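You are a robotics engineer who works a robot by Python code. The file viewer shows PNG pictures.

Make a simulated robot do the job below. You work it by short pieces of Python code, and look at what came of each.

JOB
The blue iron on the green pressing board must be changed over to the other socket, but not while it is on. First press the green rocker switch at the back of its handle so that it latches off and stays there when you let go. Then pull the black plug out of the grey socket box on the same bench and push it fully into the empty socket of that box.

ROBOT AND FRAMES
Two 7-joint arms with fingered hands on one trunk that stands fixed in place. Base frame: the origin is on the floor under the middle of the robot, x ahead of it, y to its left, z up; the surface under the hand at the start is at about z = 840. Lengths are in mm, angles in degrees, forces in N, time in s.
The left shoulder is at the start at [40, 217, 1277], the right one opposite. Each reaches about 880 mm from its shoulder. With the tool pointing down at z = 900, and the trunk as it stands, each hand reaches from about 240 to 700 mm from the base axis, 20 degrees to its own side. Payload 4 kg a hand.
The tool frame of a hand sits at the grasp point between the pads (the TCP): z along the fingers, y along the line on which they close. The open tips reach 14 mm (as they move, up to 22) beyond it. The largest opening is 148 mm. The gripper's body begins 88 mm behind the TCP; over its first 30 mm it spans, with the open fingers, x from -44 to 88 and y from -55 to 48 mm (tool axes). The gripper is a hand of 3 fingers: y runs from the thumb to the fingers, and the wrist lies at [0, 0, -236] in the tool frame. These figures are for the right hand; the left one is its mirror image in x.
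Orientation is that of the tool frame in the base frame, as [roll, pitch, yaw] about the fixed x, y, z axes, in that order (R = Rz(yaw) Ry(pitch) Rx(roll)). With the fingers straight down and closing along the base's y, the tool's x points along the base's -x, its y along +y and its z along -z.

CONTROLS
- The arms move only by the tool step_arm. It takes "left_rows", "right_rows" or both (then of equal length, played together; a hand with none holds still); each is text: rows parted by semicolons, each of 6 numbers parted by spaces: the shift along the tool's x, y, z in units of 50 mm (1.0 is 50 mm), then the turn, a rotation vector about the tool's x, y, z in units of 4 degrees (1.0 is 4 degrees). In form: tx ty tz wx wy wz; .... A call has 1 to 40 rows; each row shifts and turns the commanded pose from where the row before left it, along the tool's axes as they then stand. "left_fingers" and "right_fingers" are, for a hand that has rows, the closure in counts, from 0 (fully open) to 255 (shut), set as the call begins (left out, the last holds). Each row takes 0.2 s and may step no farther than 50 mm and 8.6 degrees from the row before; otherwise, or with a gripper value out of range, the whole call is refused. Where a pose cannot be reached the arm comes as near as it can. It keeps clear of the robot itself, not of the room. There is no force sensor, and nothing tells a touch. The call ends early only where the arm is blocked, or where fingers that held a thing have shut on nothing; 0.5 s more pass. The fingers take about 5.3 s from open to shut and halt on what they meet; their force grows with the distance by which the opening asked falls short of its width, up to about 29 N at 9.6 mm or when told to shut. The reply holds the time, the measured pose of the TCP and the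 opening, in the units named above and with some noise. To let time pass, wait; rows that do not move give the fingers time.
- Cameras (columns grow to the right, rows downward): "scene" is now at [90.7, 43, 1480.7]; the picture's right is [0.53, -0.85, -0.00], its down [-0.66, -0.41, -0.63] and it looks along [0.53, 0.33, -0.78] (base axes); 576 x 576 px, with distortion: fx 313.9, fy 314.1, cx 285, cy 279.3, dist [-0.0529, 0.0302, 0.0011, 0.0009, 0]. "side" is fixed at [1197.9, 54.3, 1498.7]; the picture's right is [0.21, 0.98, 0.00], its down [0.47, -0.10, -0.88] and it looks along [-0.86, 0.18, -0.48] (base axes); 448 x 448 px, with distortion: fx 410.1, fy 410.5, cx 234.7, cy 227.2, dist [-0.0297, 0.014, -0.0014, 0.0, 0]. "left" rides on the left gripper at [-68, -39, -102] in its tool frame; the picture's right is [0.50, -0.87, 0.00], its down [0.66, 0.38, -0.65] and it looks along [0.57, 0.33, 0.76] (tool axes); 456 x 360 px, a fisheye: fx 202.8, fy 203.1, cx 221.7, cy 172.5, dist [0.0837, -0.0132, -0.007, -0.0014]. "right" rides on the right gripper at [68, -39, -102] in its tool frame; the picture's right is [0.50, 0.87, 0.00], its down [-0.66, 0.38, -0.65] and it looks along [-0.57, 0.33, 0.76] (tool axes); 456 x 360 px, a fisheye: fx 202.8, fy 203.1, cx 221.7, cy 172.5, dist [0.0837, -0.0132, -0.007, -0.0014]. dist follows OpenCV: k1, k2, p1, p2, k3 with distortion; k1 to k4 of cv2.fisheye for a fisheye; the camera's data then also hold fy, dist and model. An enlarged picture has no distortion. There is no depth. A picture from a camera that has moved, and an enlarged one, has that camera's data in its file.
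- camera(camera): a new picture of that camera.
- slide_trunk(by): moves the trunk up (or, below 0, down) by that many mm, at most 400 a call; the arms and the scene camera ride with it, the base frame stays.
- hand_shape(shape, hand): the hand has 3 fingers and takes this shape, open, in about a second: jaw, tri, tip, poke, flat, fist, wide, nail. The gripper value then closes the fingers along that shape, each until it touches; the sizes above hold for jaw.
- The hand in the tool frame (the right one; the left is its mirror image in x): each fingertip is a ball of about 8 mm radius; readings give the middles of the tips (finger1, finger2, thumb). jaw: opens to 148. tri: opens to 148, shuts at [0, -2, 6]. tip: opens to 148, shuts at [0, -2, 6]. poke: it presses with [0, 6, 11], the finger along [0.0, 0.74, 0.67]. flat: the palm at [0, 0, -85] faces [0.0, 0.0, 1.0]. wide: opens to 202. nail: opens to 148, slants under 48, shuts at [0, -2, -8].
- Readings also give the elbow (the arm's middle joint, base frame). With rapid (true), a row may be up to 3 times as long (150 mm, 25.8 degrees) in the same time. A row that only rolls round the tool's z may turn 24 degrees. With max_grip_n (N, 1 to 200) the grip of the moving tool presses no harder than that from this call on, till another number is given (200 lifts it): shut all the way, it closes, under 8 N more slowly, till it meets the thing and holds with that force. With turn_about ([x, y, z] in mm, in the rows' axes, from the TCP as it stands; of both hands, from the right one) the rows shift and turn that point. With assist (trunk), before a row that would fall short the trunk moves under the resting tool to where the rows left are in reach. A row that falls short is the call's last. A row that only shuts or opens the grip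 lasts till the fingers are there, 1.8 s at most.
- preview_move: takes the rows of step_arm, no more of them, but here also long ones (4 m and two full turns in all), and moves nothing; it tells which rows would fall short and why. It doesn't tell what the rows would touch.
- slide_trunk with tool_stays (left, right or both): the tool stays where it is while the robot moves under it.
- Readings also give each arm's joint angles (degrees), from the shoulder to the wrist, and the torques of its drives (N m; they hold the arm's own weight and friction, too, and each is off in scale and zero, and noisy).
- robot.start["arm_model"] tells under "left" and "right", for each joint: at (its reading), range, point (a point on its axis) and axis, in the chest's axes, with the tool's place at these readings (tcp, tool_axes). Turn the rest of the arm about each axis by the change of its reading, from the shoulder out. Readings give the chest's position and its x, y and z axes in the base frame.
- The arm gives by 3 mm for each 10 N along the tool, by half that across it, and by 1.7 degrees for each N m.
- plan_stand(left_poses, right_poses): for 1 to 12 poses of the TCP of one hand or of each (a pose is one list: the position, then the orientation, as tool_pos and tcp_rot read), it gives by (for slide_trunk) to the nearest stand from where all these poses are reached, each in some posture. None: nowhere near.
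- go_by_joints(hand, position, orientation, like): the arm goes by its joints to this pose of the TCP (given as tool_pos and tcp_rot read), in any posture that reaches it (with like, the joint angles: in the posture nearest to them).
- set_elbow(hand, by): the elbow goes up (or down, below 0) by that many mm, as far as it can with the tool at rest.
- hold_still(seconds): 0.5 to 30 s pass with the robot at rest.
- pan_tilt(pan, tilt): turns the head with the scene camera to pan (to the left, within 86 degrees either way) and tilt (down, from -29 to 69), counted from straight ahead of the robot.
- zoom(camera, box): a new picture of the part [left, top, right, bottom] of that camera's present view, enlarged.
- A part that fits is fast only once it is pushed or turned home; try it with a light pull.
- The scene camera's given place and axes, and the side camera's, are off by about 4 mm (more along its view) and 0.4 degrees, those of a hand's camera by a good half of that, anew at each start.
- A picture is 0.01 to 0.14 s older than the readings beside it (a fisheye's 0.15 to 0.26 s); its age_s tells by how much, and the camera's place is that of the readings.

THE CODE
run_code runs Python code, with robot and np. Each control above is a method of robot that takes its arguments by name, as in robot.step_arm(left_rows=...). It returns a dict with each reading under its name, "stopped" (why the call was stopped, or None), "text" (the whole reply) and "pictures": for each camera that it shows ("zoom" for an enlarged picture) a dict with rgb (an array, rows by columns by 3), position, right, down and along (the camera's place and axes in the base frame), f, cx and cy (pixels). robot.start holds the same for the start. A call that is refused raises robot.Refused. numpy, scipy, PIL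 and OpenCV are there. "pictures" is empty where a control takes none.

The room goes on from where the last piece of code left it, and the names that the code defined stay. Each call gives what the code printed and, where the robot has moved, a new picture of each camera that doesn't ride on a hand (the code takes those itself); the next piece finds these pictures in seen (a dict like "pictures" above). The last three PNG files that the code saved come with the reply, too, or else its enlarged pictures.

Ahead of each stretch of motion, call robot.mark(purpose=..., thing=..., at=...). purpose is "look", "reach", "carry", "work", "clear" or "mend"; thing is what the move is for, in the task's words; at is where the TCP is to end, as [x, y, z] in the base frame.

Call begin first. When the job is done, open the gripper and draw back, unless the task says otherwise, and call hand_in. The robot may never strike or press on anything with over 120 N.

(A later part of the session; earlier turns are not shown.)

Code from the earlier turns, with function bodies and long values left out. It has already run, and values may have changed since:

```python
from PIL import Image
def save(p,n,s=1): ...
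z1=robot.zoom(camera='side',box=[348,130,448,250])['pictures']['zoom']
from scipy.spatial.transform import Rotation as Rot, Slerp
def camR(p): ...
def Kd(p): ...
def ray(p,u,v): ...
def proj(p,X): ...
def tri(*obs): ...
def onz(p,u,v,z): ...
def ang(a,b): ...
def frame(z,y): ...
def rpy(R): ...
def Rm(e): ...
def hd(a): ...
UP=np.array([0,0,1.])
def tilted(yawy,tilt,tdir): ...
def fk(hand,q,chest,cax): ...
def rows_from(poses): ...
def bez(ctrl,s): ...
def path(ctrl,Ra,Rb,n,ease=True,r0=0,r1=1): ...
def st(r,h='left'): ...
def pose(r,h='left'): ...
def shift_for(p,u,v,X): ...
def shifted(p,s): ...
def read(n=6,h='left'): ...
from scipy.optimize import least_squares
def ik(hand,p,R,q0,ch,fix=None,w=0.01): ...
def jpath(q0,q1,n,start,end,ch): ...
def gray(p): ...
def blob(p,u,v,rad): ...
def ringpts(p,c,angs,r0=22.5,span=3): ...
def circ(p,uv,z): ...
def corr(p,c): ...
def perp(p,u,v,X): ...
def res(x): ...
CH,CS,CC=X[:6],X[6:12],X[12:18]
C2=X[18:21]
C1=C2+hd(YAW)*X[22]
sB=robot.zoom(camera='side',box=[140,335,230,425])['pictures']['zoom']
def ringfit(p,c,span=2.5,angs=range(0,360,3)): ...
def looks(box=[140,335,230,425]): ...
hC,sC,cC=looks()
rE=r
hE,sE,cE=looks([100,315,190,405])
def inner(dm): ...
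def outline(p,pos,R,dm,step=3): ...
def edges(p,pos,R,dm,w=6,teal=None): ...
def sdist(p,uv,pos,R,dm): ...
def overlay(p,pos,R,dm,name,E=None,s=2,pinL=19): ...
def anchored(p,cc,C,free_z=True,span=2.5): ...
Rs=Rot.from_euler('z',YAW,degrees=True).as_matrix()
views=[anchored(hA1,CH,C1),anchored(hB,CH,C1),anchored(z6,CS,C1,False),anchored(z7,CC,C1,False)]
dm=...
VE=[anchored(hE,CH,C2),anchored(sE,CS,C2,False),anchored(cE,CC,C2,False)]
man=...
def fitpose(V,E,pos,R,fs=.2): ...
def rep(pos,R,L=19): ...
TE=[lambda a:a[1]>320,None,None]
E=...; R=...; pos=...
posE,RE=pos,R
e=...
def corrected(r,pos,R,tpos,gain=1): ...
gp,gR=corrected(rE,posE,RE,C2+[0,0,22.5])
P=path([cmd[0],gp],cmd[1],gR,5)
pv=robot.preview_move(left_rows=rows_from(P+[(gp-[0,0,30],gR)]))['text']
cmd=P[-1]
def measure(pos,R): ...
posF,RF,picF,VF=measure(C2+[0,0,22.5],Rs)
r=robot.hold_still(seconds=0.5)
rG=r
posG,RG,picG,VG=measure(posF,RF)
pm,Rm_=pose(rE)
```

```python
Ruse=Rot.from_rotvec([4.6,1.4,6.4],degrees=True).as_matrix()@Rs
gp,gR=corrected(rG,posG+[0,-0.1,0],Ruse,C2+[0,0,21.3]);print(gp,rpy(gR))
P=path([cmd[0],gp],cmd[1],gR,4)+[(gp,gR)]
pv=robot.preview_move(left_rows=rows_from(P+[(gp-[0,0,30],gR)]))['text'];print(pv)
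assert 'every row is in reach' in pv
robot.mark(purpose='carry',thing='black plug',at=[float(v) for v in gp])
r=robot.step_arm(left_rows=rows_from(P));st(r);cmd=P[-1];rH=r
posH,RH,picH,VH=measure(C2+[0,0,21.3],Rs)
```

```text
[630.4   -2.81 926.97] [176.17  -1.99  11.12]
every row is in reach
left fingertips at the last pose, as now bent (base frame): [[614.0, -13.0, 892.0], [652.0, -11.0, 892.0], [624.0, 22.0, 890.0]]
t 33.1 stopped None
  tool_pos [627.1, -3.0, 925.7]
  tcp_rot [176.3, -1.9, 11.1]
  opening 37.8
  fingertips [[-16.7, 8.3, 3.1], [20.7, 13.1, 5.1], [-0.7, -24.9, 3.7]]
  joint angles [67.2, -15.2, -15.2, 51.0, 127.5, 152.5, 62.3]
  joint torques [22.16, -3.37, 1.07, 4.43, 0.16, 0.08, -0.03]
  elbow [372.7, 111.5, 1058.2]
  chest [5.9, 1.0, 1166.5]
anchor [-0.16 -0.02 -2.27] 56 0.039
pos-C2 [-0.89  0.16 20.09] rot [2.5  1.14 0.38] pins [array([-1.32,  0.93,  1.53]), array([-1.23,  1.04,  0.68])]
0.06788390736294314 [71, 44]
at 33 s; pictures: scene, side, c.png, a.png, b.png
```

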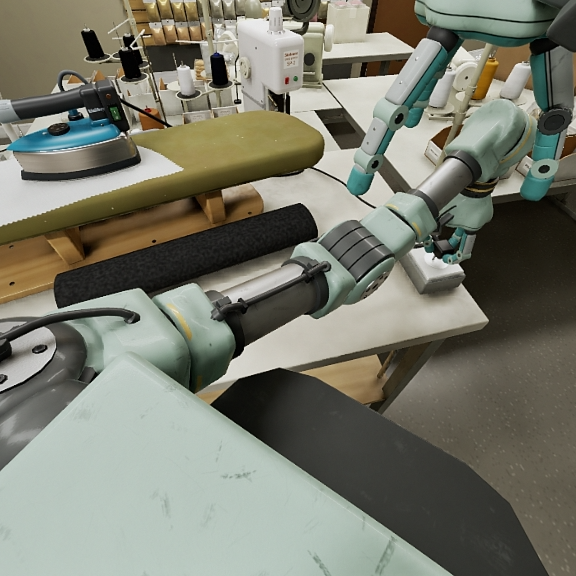

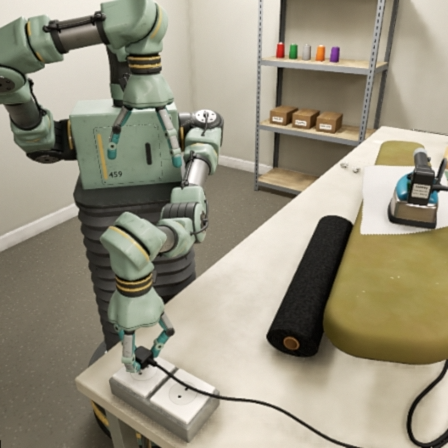

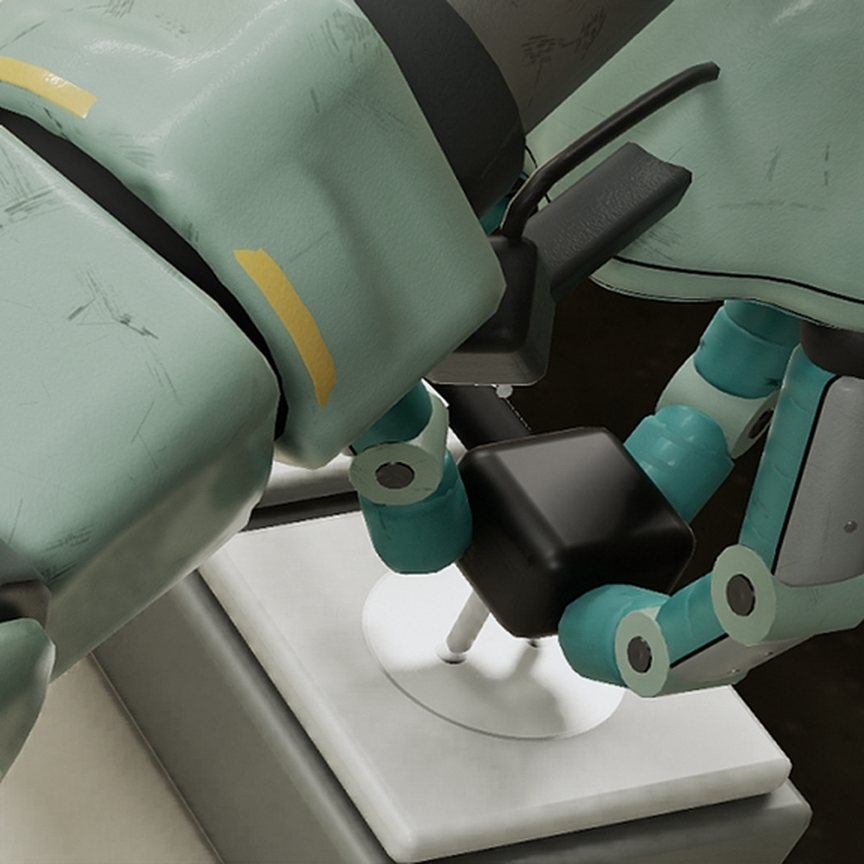

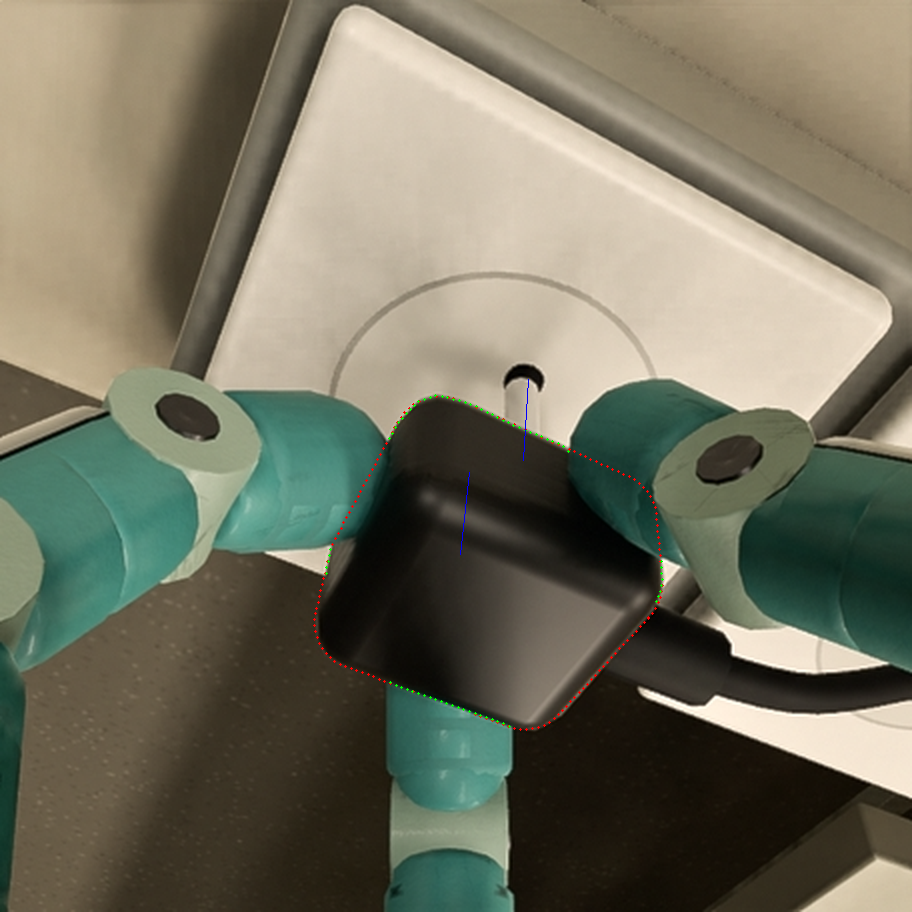

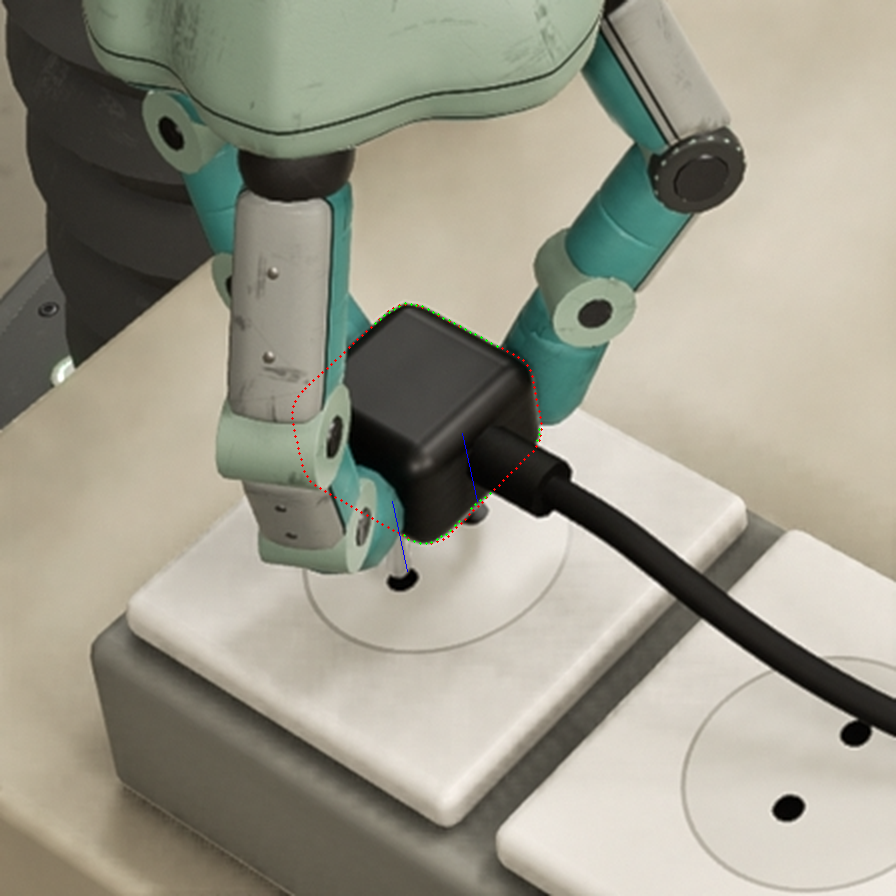

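```python
gR=cmd[1];c1=cmd[0]+[0.8,-0.2,-0.3];goal=c1+[0,0,-9]
robot.mark(purpose='work',thing='black plug into the empty socket',at=[float(v) for v in goal])
P=[cmd,(c1,gR)]+[(c1-UP*d,gR) for d in (1.5,3,5,7,9)]
r=robot.step_arm(left_rows=rows_from(P));st(r);cmd=P[-1];rI=r;print(cmd[0])
posI,RI,picI,VI=measure(C2+[0,0,11.5],Rs)
```

```text
t 35.0 stopped None
  tool_pos [627.5, -1.8, 918.6]
  tcp_rot [176.3, -1.9, 11.1]
  opening 37.7
  fingertips [[-17.2, 9.2, 4.5], [20.7, 13.1, 5.1], [-0.7, -24.9, 3.7]]
  joint angles [66.4, -15.8, -13.9, 50.6, 127.3, 150.3, 63.2]
  joint torques [19.45, -2.03, 1.03, 3.74, 0.04, -0.13, -0.03]
  elbow [371.7, 109.2, 1054.5]
  chest [4.6, 0.0, 1166.9]
[631.2   -3.01 917.67]
anchor [-1.    0.89 -0.73] 47 0.06
pos-C2 [-0.31 -0.31 13.11] rot [ 1.58 -0.15  0.2 ] pins [array([-0.28,  0.19, -5.72]), array([-0.24,  0.24, -6.05])]
0.07439311445731445 [80, 47]
at 35 s; pictures: scene, side, c.png, a.png, b.png
```

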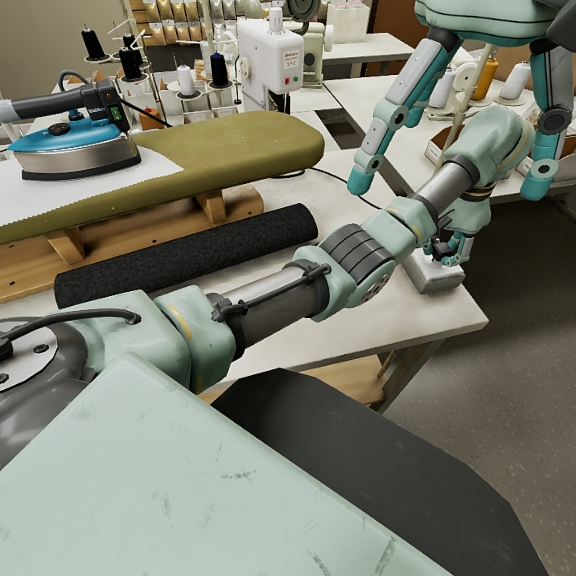

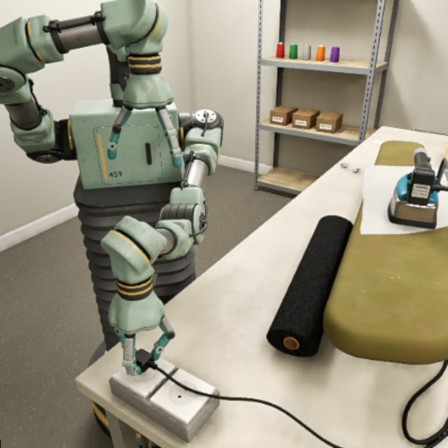

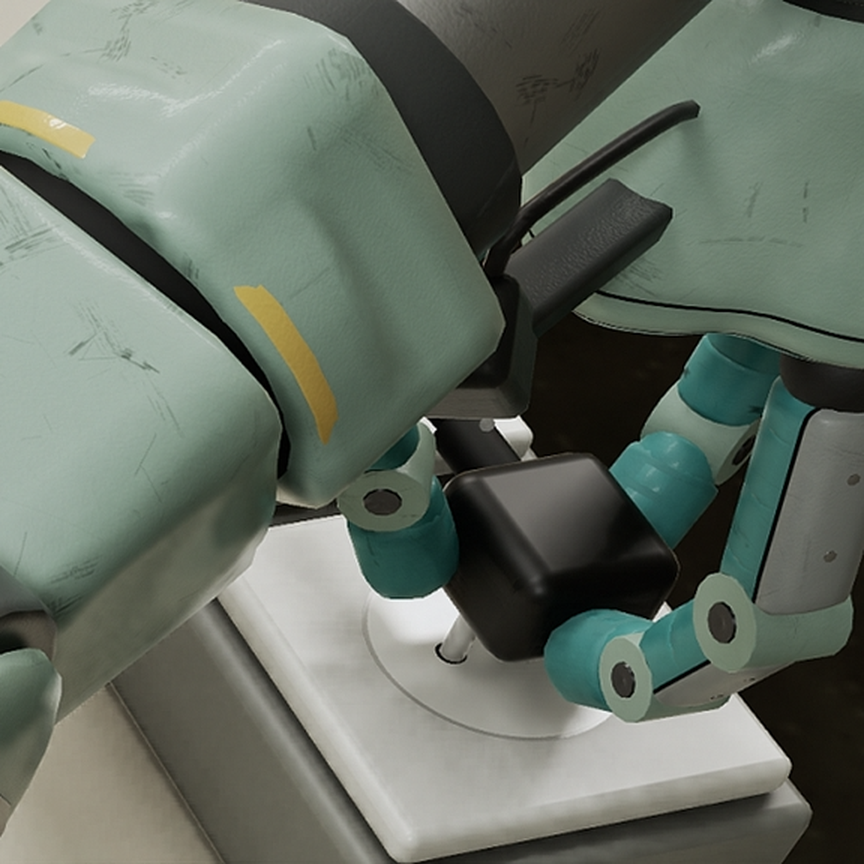

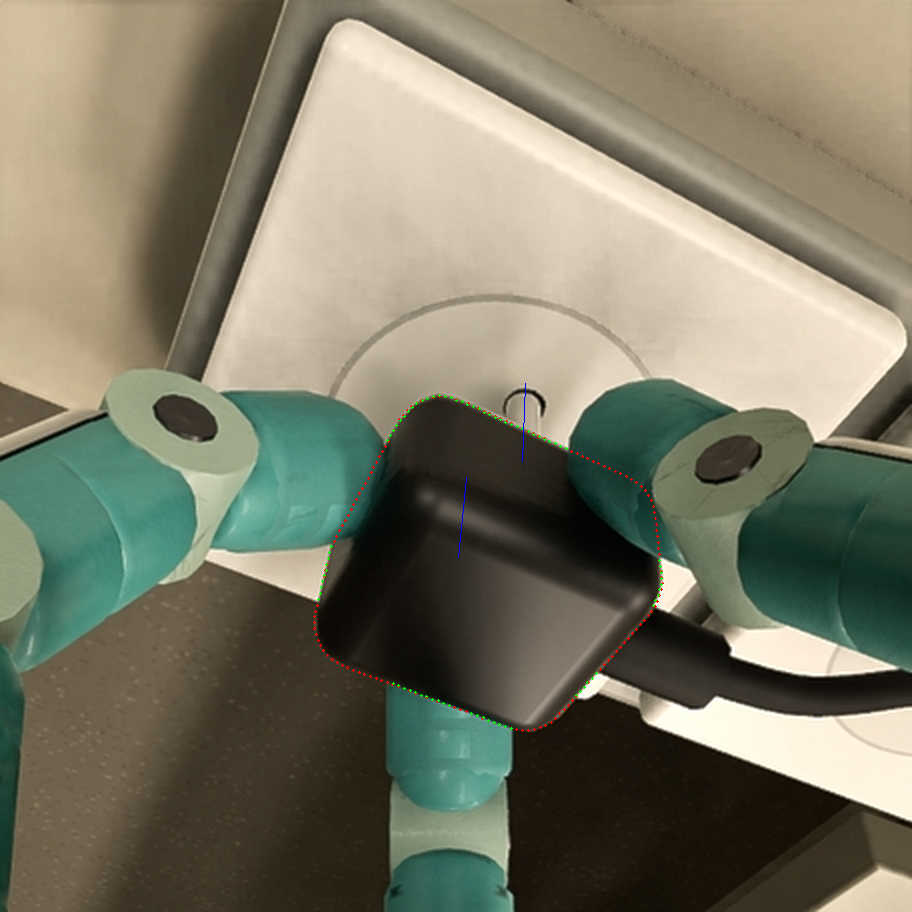

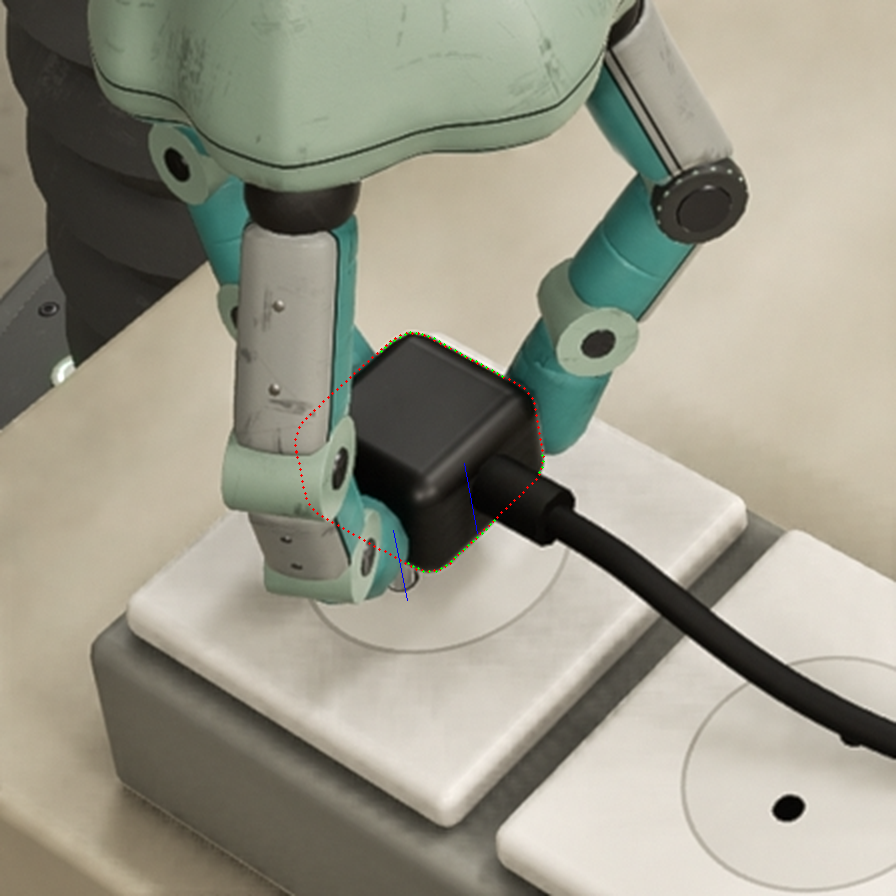

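```python
goal=cmd[0]+[0,0,-18]
robot.mark(purpose='work',thing='black plug into the empty socket',at=[float(v) for v in goal])
P=[cmd]+[(cmd[0]-UP*d,gR) for d in (3,6.5,10,13,15.5,17,18)]
r=robot.step_arm(left_rows=rows_from(P));st(r);cmd=P[-1];rJ=r;print(cmd[0])
posJ,RJ,picJ,VJ=measure(C2+[0,0,0.5],Rs)
```

```text
t 37.1 stopped None
  tool_pos [628.3, -1.5, 908.4]
  tcp_rot [176.3, -2.4, 11.3]
  opening 38.1
  fingertips [[-15.0, 8.0, 3.3], [19.8, 13.7, 4.8], [-0.7, -24.9, 3.7]]
  joint angles [65.8, -16.1, -13.2, 49.5, 129.2, 146.3, 65.8]
  joint torques [12.92, -1.77, 0.06, 1.06, 0.11, -0.52, -0.14]
  elbow [371.1, 109.7, 1047.5]
  chest [1.9, 0.4, 1164.3]
[631.2   -3.01 899.67]
anchor [-0.79  0.11  0.73] 43 0.142
pos-C2 [ 0.59 -0.24  4.77] rot [-0.48 -0.82 -0.21] pins [array([  0.89,  -0.37, -14.38]), array([  0.84,  -0.42, -14.07])]
0.04591825624733392 [84, 46]
at 37 s; pictures: scene, side, c.png, a.png, b.png
```

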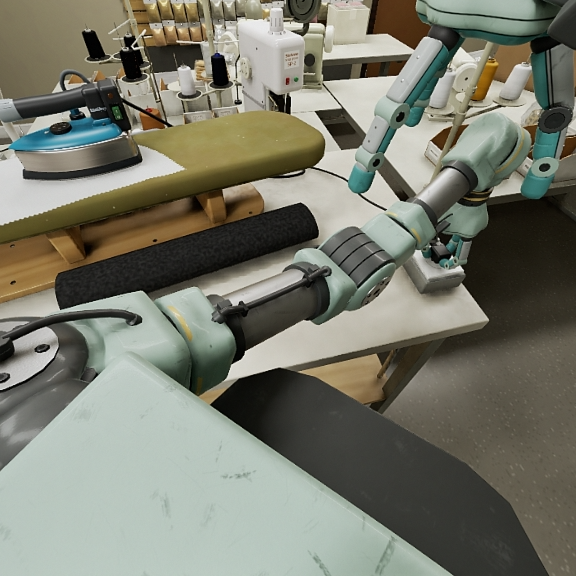

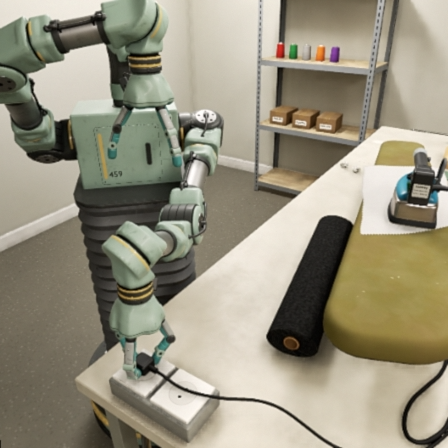

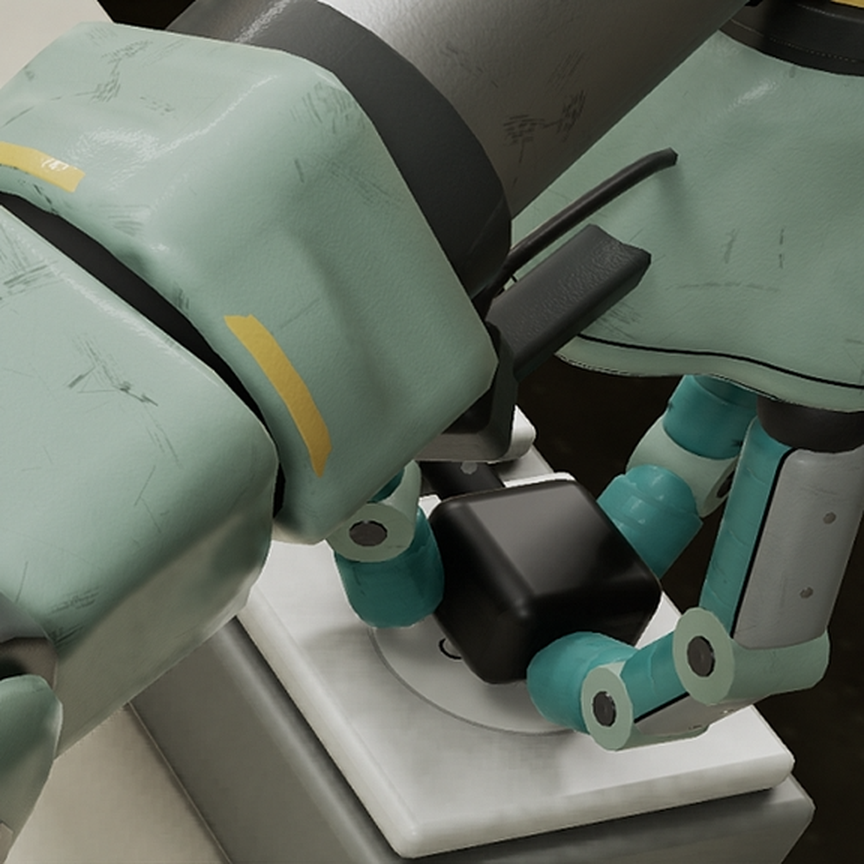

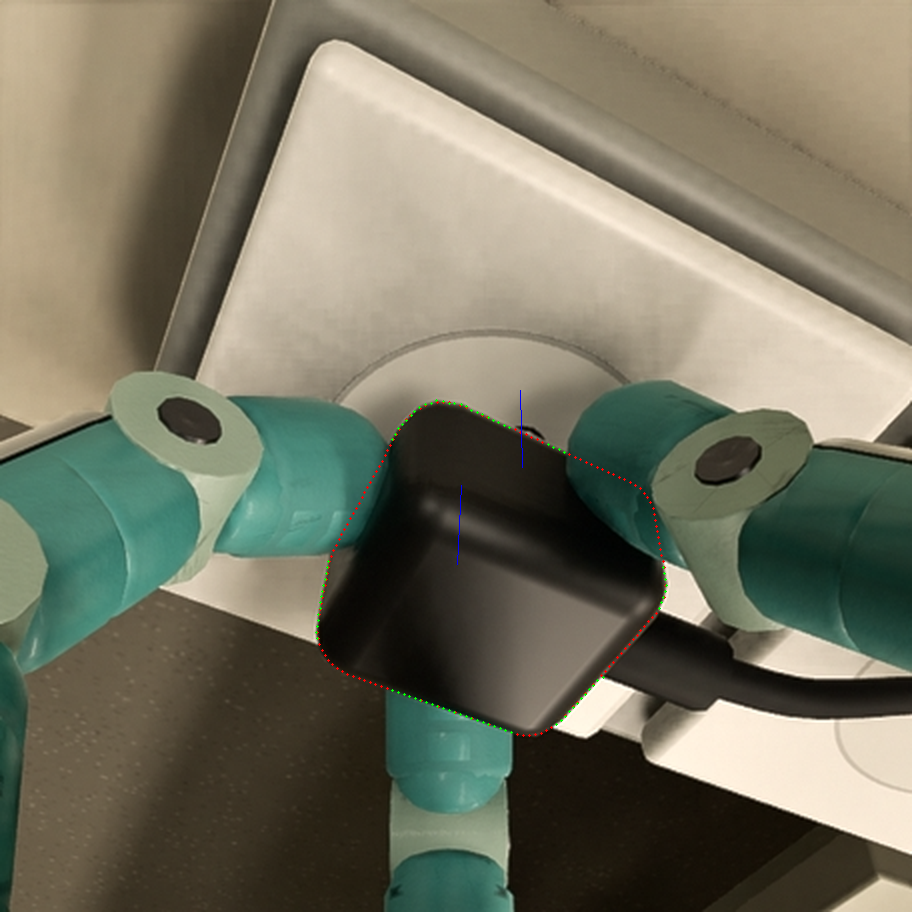

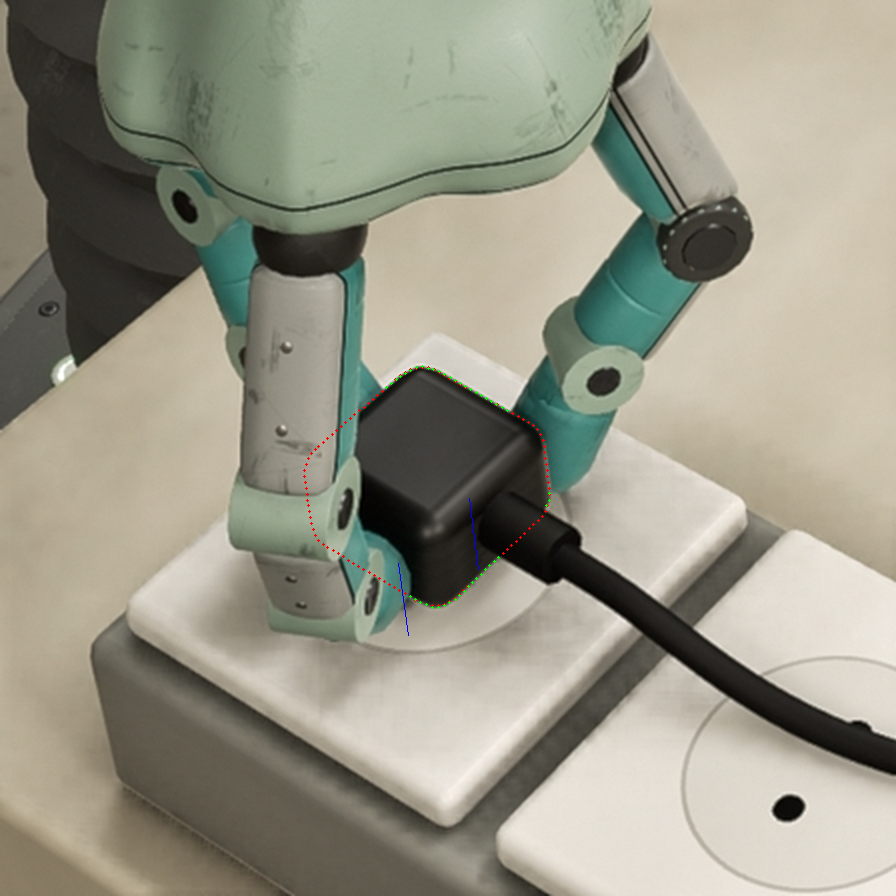

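```python
goal=cmd[0]+[-0.6,0.3,-11]
robot.mark(purpose='work',thing='black plug into the empty socket',at=[float(v) for v in goal])
P=path([cmd[0],goal],gR,gR,4,ease=False)
r=robot.step_arm(left_rows=rows_from(P));st(r);cmd=P[-1];rK=r;print(cmd[0])
posK,RK,picK,VK=measure(C2+[0,0,0.5],Rs)
pm,Rm_=pose(r)
print('tips in plug frame',(np.array(r['left_fingertips'])@Rm_.T+pm-posK)@RK)
```

```text
t 38.3 stopped None
  tool_pos [627.5, -0.9, 903.2]
  tcp_rot [176.4, -2.8, 11.3]
  opening 39.4
  fingertips [[-15.4, 8.6, 1.7], [20.0, 14.2, 4.7], [0.3, -23.9, 3.3]]
  joint angles [64.9, -16.3, -12.8, 50.2, 128.8, 145.4, 66.2]
  joint torques [6.8, -1.73, 0.71, -2.29, 0.27, -0.13, -0.07]
  elbow [367.9, 111.4, 1044.0]
  chest [1.4, 1.0, 1165.0]
[630.6   -2.71 888.67]
anchor [ 2.71 -0.19 -6.07] 39 0.099
pos-C2 [-2.11  2.34 -0.01] rot [10.34  9.24 -0.33] pins [array([ -4.91,   5.58, -16.19]), array([ -5.36,   5.91, -20.73])]
0.08331625948056587 [75, 39]
tips in plug frame [[-22.51   3.75  13.4 ]
 [  3.96 -20.16  18.01]
 [  8.45  20.75   5.85]]
at 38 s; pictures: scene, side, c.png, a.png, b.png
```

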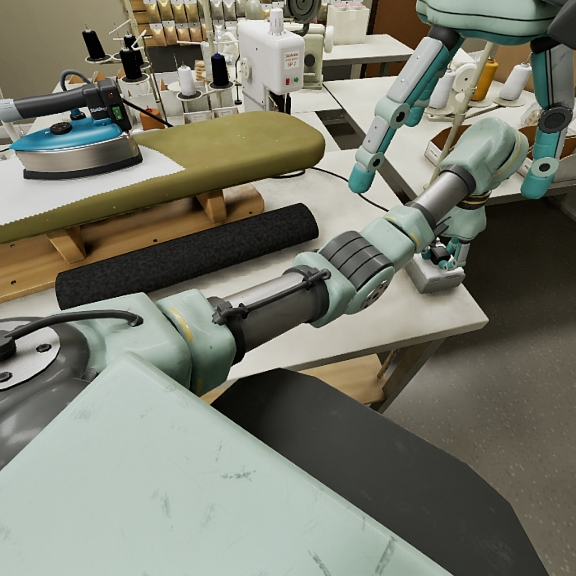

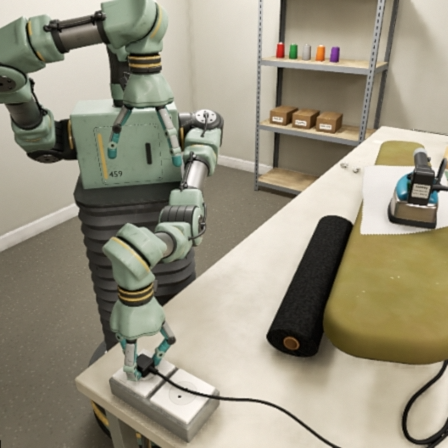

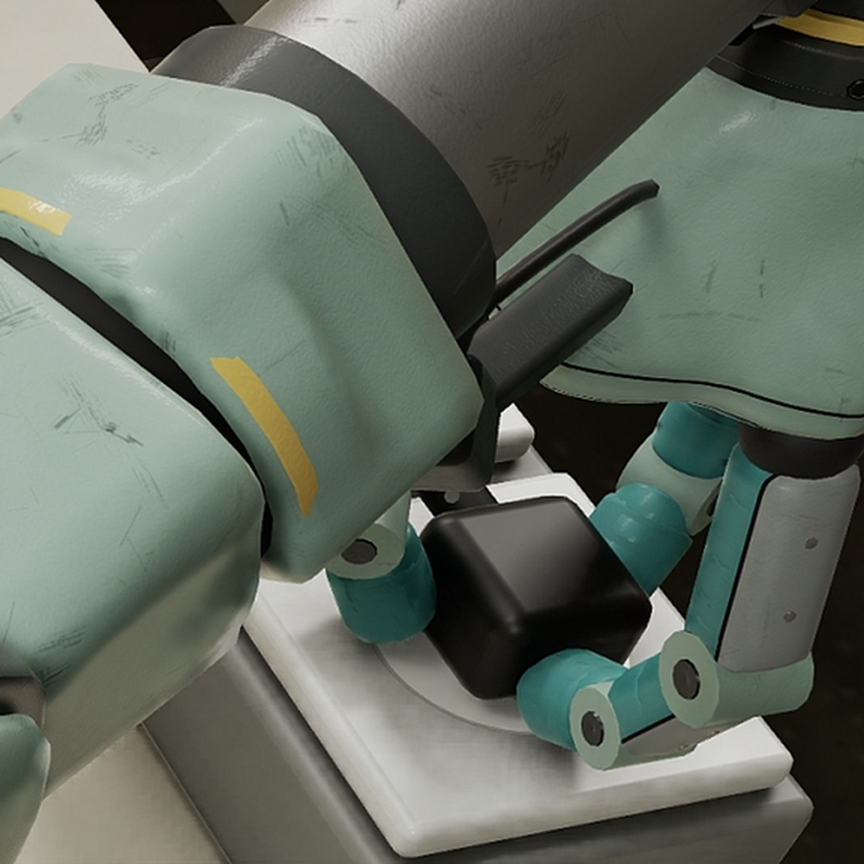

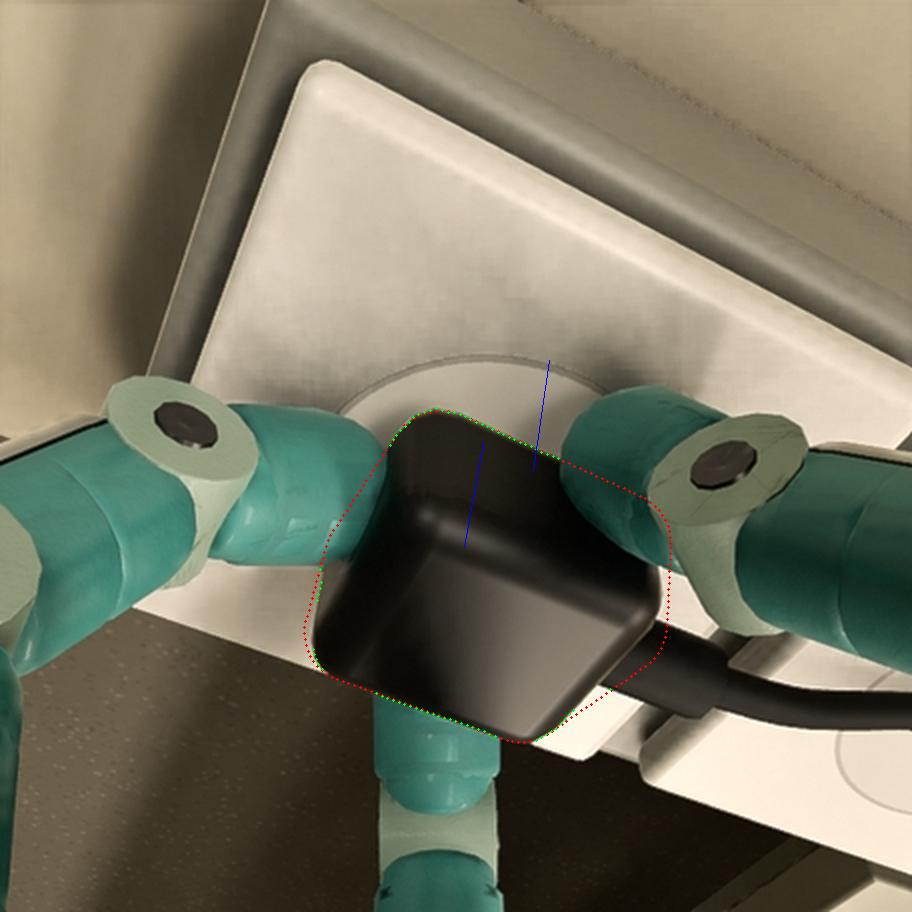

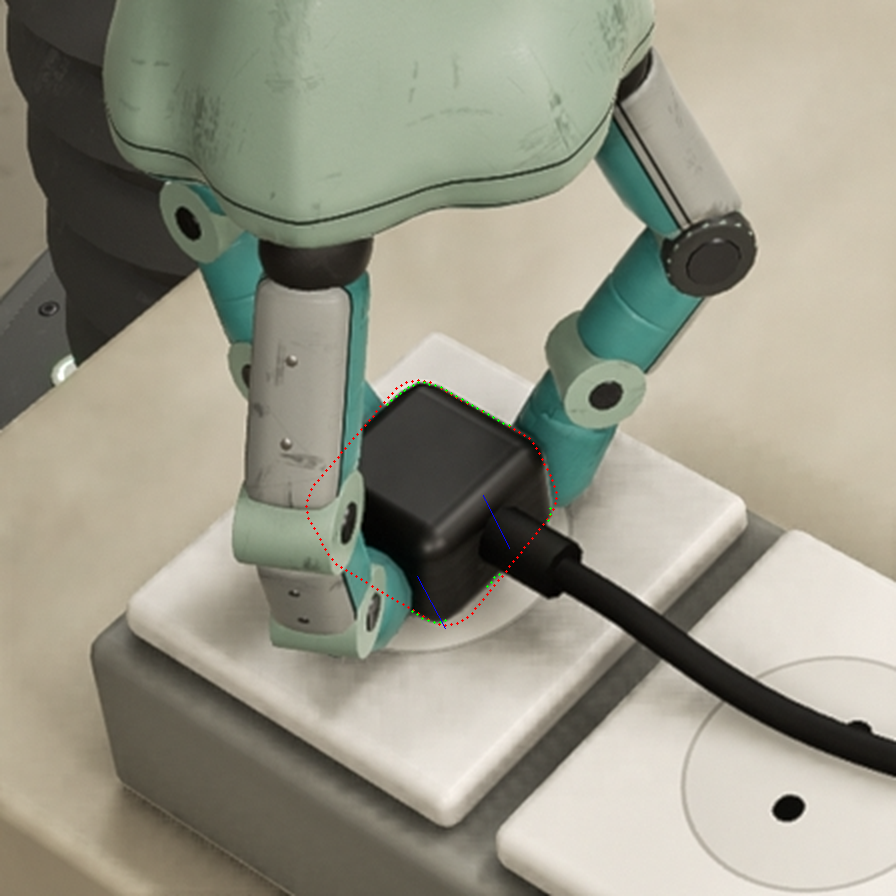

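```python
def depth(p,C,z0=0.5):
    pos=C+[0,0,z0]
    for w in (10,6,6):
        E=edges(p,pos,Rs,dm,w)
        lat=np.cross(UP,pos-p['position']);lat/=np.linalg.norm(lat)
        s=least_squares(lambda x:sdist(p,E,C+(x[0]-10)*lat+(x[1]-10)*UP,Rs,dm),[10,10+z0],loss='cauchy',f_scale=.2,diff_step=1e-3)
        pos=C+(s.x[0]-10)*lat+(s.x[1]-10)*UP
    print('lateral, height',s.x-10,len(E),np.median(np.abs(s.fun)));return pos,E
depth(views[2],C1);depth(anchored(sB,CS,C1,False),C1);depth(anchored(sC,CS,C1,False),C1)
def sidedepth():
    s=robot.zoom(camera='side',box=[118,338,173,393])['pictures']['zoom'];p=shifted(corr(s,CS),np.array([-0.12,-0.05,0]))
    pos,E=depth(p,C2);overlay(p,C2,Rs,dm,'a.png',E);return pos
depth(VJ[1],C2,4);depth(VK[1],C2);pk=sidedepth()
print('tip heights',(np.array(r['left_fingertips'])@Rm_.T+pm-C2))
```

```text
lateral, height [0.03 0.06] 202 0.038226220866873106
anchor [-0.1  -0.03 -0.  ] 40 0.087
lateral, height [-0.01 -0.01] 67 0.04542329331572503
anchor [-0.08 -0.01 -0.  ] 55 0.154
lateral, height [-0.02  0.04] 35 0.04103055831093538
lateral, height [0.17 4.34] 48 0.10751386826707598
lateral, height [0.26 0.23] 47 0.06376920078288073
lateral, height [0.17 0.11] 77 0.04478172427204541
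tip heights [[-18.57 -13.28  13.6 ]
 [ 17.36 -12.    12.69]
 [ -9.36  21.53  10.74]]
at 38 s; pictures: a.png
```

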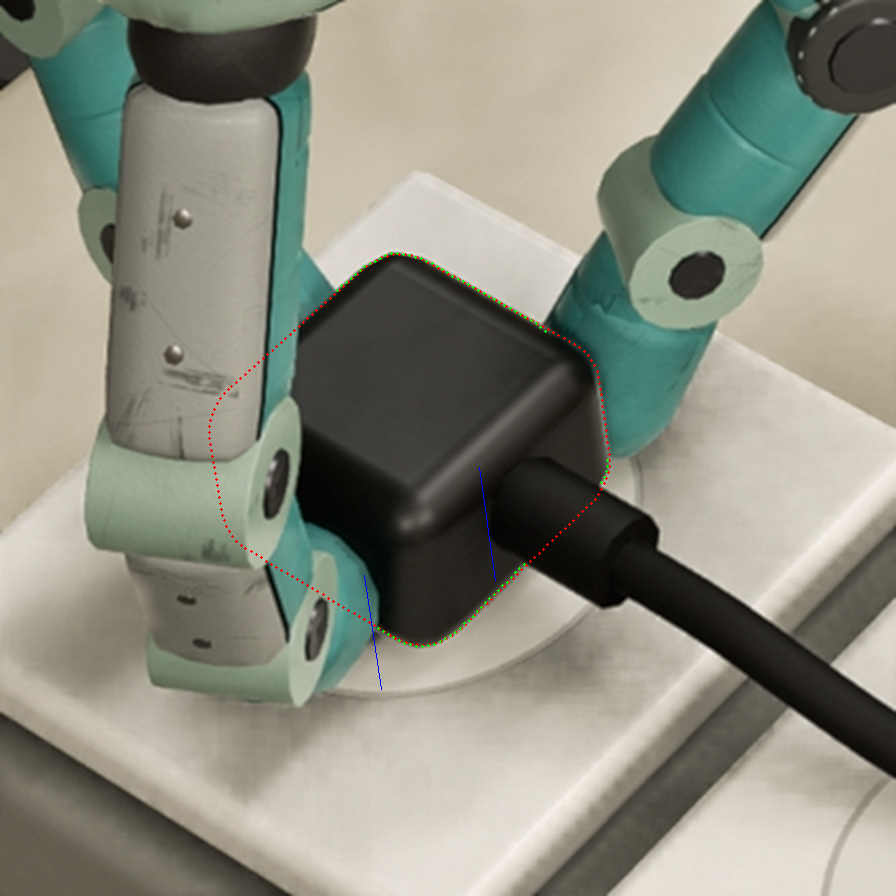

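```python
goal=np.array([cmd[0][0]-0.5,cmd[0][1]+0.3,908.0])
robot.mark(purpose='work',thing='black plug, light pull to check the fit',at=[float(v) for v in goal])
P=path([cmd[0],goal],gR,gR,5)
r=robot.step_arm(left_rows=rows_from(P));st(r);cmd=P[-1];print(cmd[0])
pk=sidedepth()
```

```text
t 39.6 stopped None
  tool_pos [628.4, -2.3, 903.9]
  tcp_rot [176.5, -2.0, 11.3]
  opening 38.5
  fingertips [[-15.5, 9.2, 3.5], [20.5, 13.4, 5.0], [0.3, -23.9, 3.3]]
  joint angles [65.0, -15.7, -14.1, 51.4, 128.1, 148.7, 64.5]
  joint torques [24.19, -2.81, 0.75, 6.08, 0.12, 0.19, -0.19]
  elbow [368.9, 108.6, 1043.6]
  chest [7.1, 0.0, 1165.2]
[630.1   -2.41 908.  ]
lateral, height [ 0.15 -0.02] 76 0.05777618373725346
at 40 s; pictures: scene, side, a.png
```

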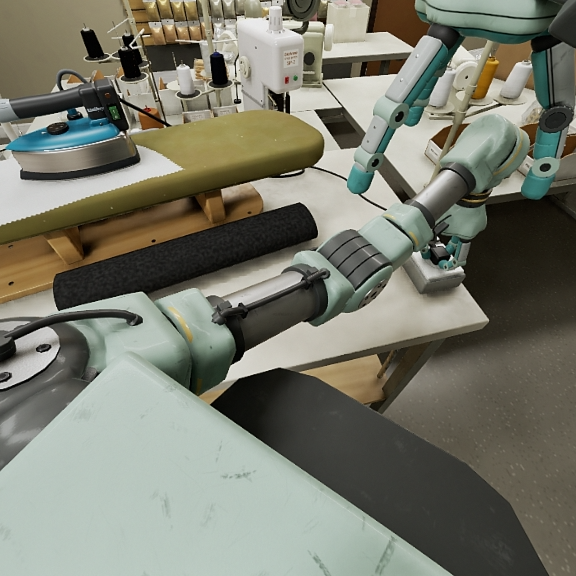

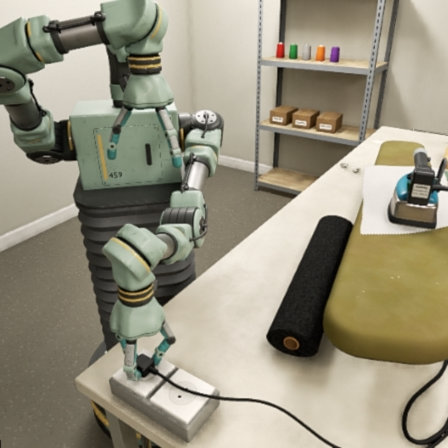

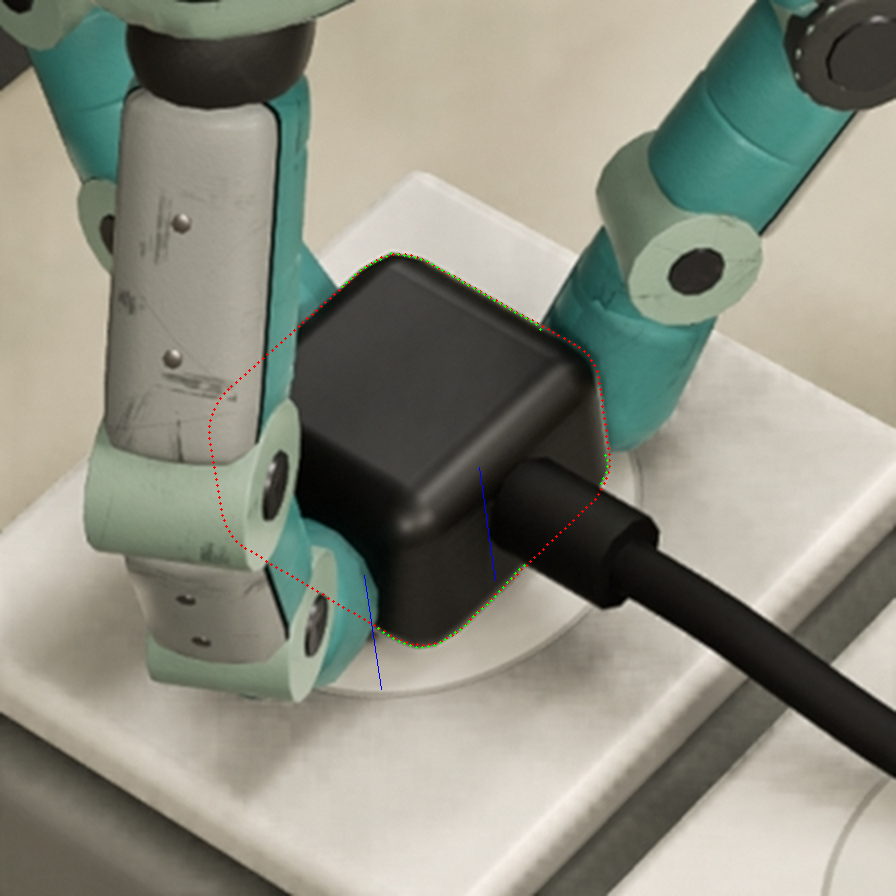

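```python
goal=cmd[0]+[-10,10,105];gR2=Rot.from_rotvec([0,-8,0],degrees=True).as_matrix()@gR
P=[cmd]*6+path([cmd[0],cmd[0]+[0,0,60],goal],gR,gR2,8,r0=0.25)
pv=robot.preview_move(left_rows=rows_from(P))['text'];print(pv)
assert 'every row is in reach' in pv
robot.mark(purpose='clear',thing='black plug',at=[float(v) for v in goal])
r=robot.step_arm(left_rows=rows_from([cmd]*4),left_fingers=120);print(r['left_opening'],r['t'])
assert r['left_opening']>50
r=robot.step_arm(left_rows=rows_from(P[6:]),left_fingers=0);st(r);cmd=P[-1]
pk=sidedepth()
zc=robot.zoom(camera='scene',box=[80,75,160,155])['pictures']['zoom'];save(zc,'b.png',1.5)
zd=robot.zoom(camera='side',box=[348,130,448,250])['pictures']['zoom']
Image.fromarray(np.hstack([z1['rgb'],zd['rgb']])).save('c.png')
```

```text
every row is in reach
left fingertips at the last pose, as now bent (base frame): [[606.0, -4.0, 1007.0], [641.0, -2.0, 1012.0], [614.0, 31.0, 1007.0]]
77.2 41.4
t 44.4 stopped None
  tool_pos [617.8, 8.6, 1012.5]
  tcp_rot [174.7, -9.6, 11.1]
  opening 146.8
  fingertips [[-71.2, 40.9, 5.7], [70.6, 41.2, 4.2], [-0.3, -83.0, 5.5]]
  joint angles [74.6, -3.1, -37.4, 67.7, 145.8, 164.4, 70.2]
  joint torques [22.06, -1.2, 3.69, 2.79, -0.26, -0.23, 0.01]
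  elbow [396.1, 175.9, 1094.1]
  chest [5.5, -0.4, 1163.8]
lateral, height [0.37 0.26] 181 0.07325402370374956
at 44 s; pictures: scene, side, a.png, b.png, c.png
```

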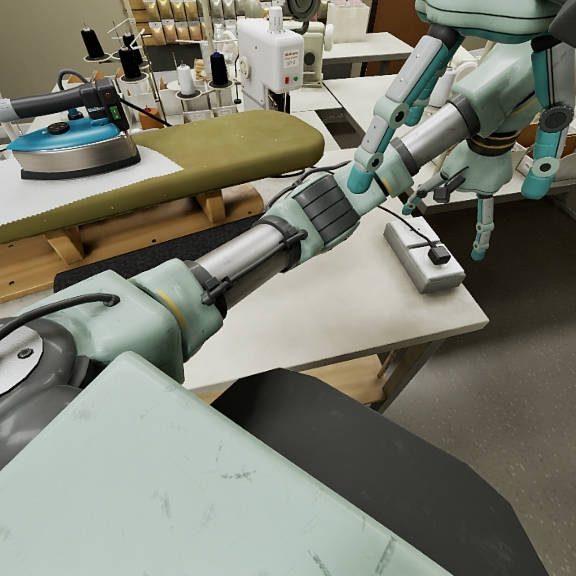

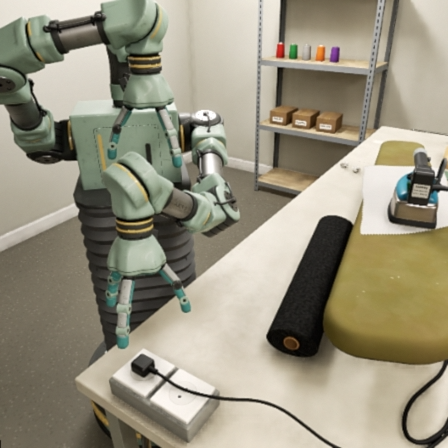

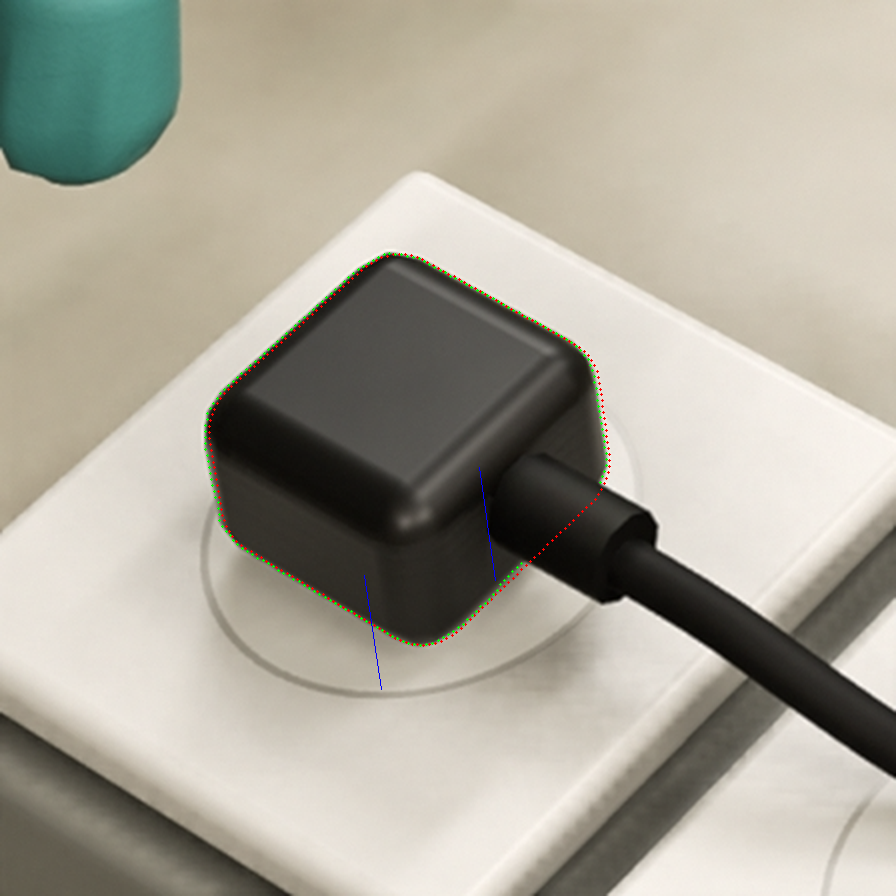

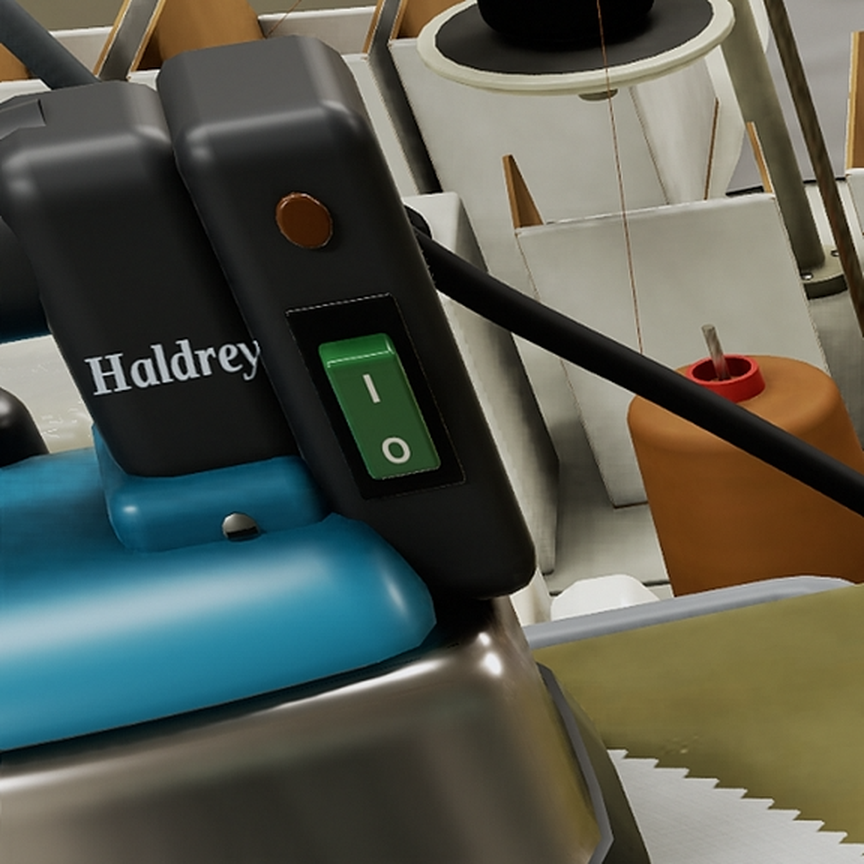

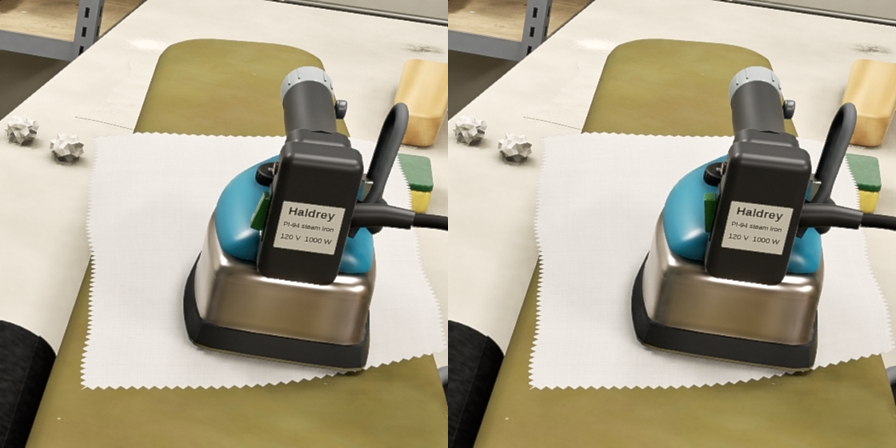

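```python
Lz=robot.camera(camera='left')['pictures']['left'];u,v=proj(Lz,C2+[0,0,8])[0]
h=robot.zoom(camera='left',box=[int(u-40),int(v-40),int(u+40),int(v+40)])['pictures']['zoom']
s=robot.zoom(camera='side',box=[118,338,173,393])['pictures']['zoom']
c=robot.zoom(camera='scene',box=[410,232,462,284])['pictures']['zoom']
V=[anchored(h,CH,C2,False),anchored(s,CS,C2,False),anchored(c,CC,C2,False)]
pos,R=C2.copy(),Rs
for w in (10,6,6):
    E=[edges(p,pos,R,dm,w) for p in V];pos,R,e=fitpose(V,E,pos,R)
rep(pos,R);print(e,[len(x) for x in E])
pos2,R2,e=fitpose(V[:2],E[:2],pos,R);rep(pos2,R2)
overlay(V[0],C2,Rs,dm,'a.png');overlay(V[2],C2,Rs,dm,'b.png',s=1.5)
```

```text
anchor [-1.21  1.19 -0.  ] 71 0.084
anchor [-0.35 -0.16 -0.  ] 58 0.083
anchor [-0.36  0.27 -0.  ] 57 0.057
pos-C2 [-0.02 -0.42  0.38] rot [ 0.3  -0.22  0.26] pins [array([  0.02,  -0.35, -18.61]), array([  0.08,  -0.29, -18.63])]
0.08348080448712647 [155, 181, 217]
pos-C2 [ 0.12 -0.23  0.58] rot [ 1.14 -0.3   0.05] pins [array([  0.21,   0.14, -18.32]), array([  0.22,   0.15, -18.51])]
at 44 s; pictures: a.png, b.png
```

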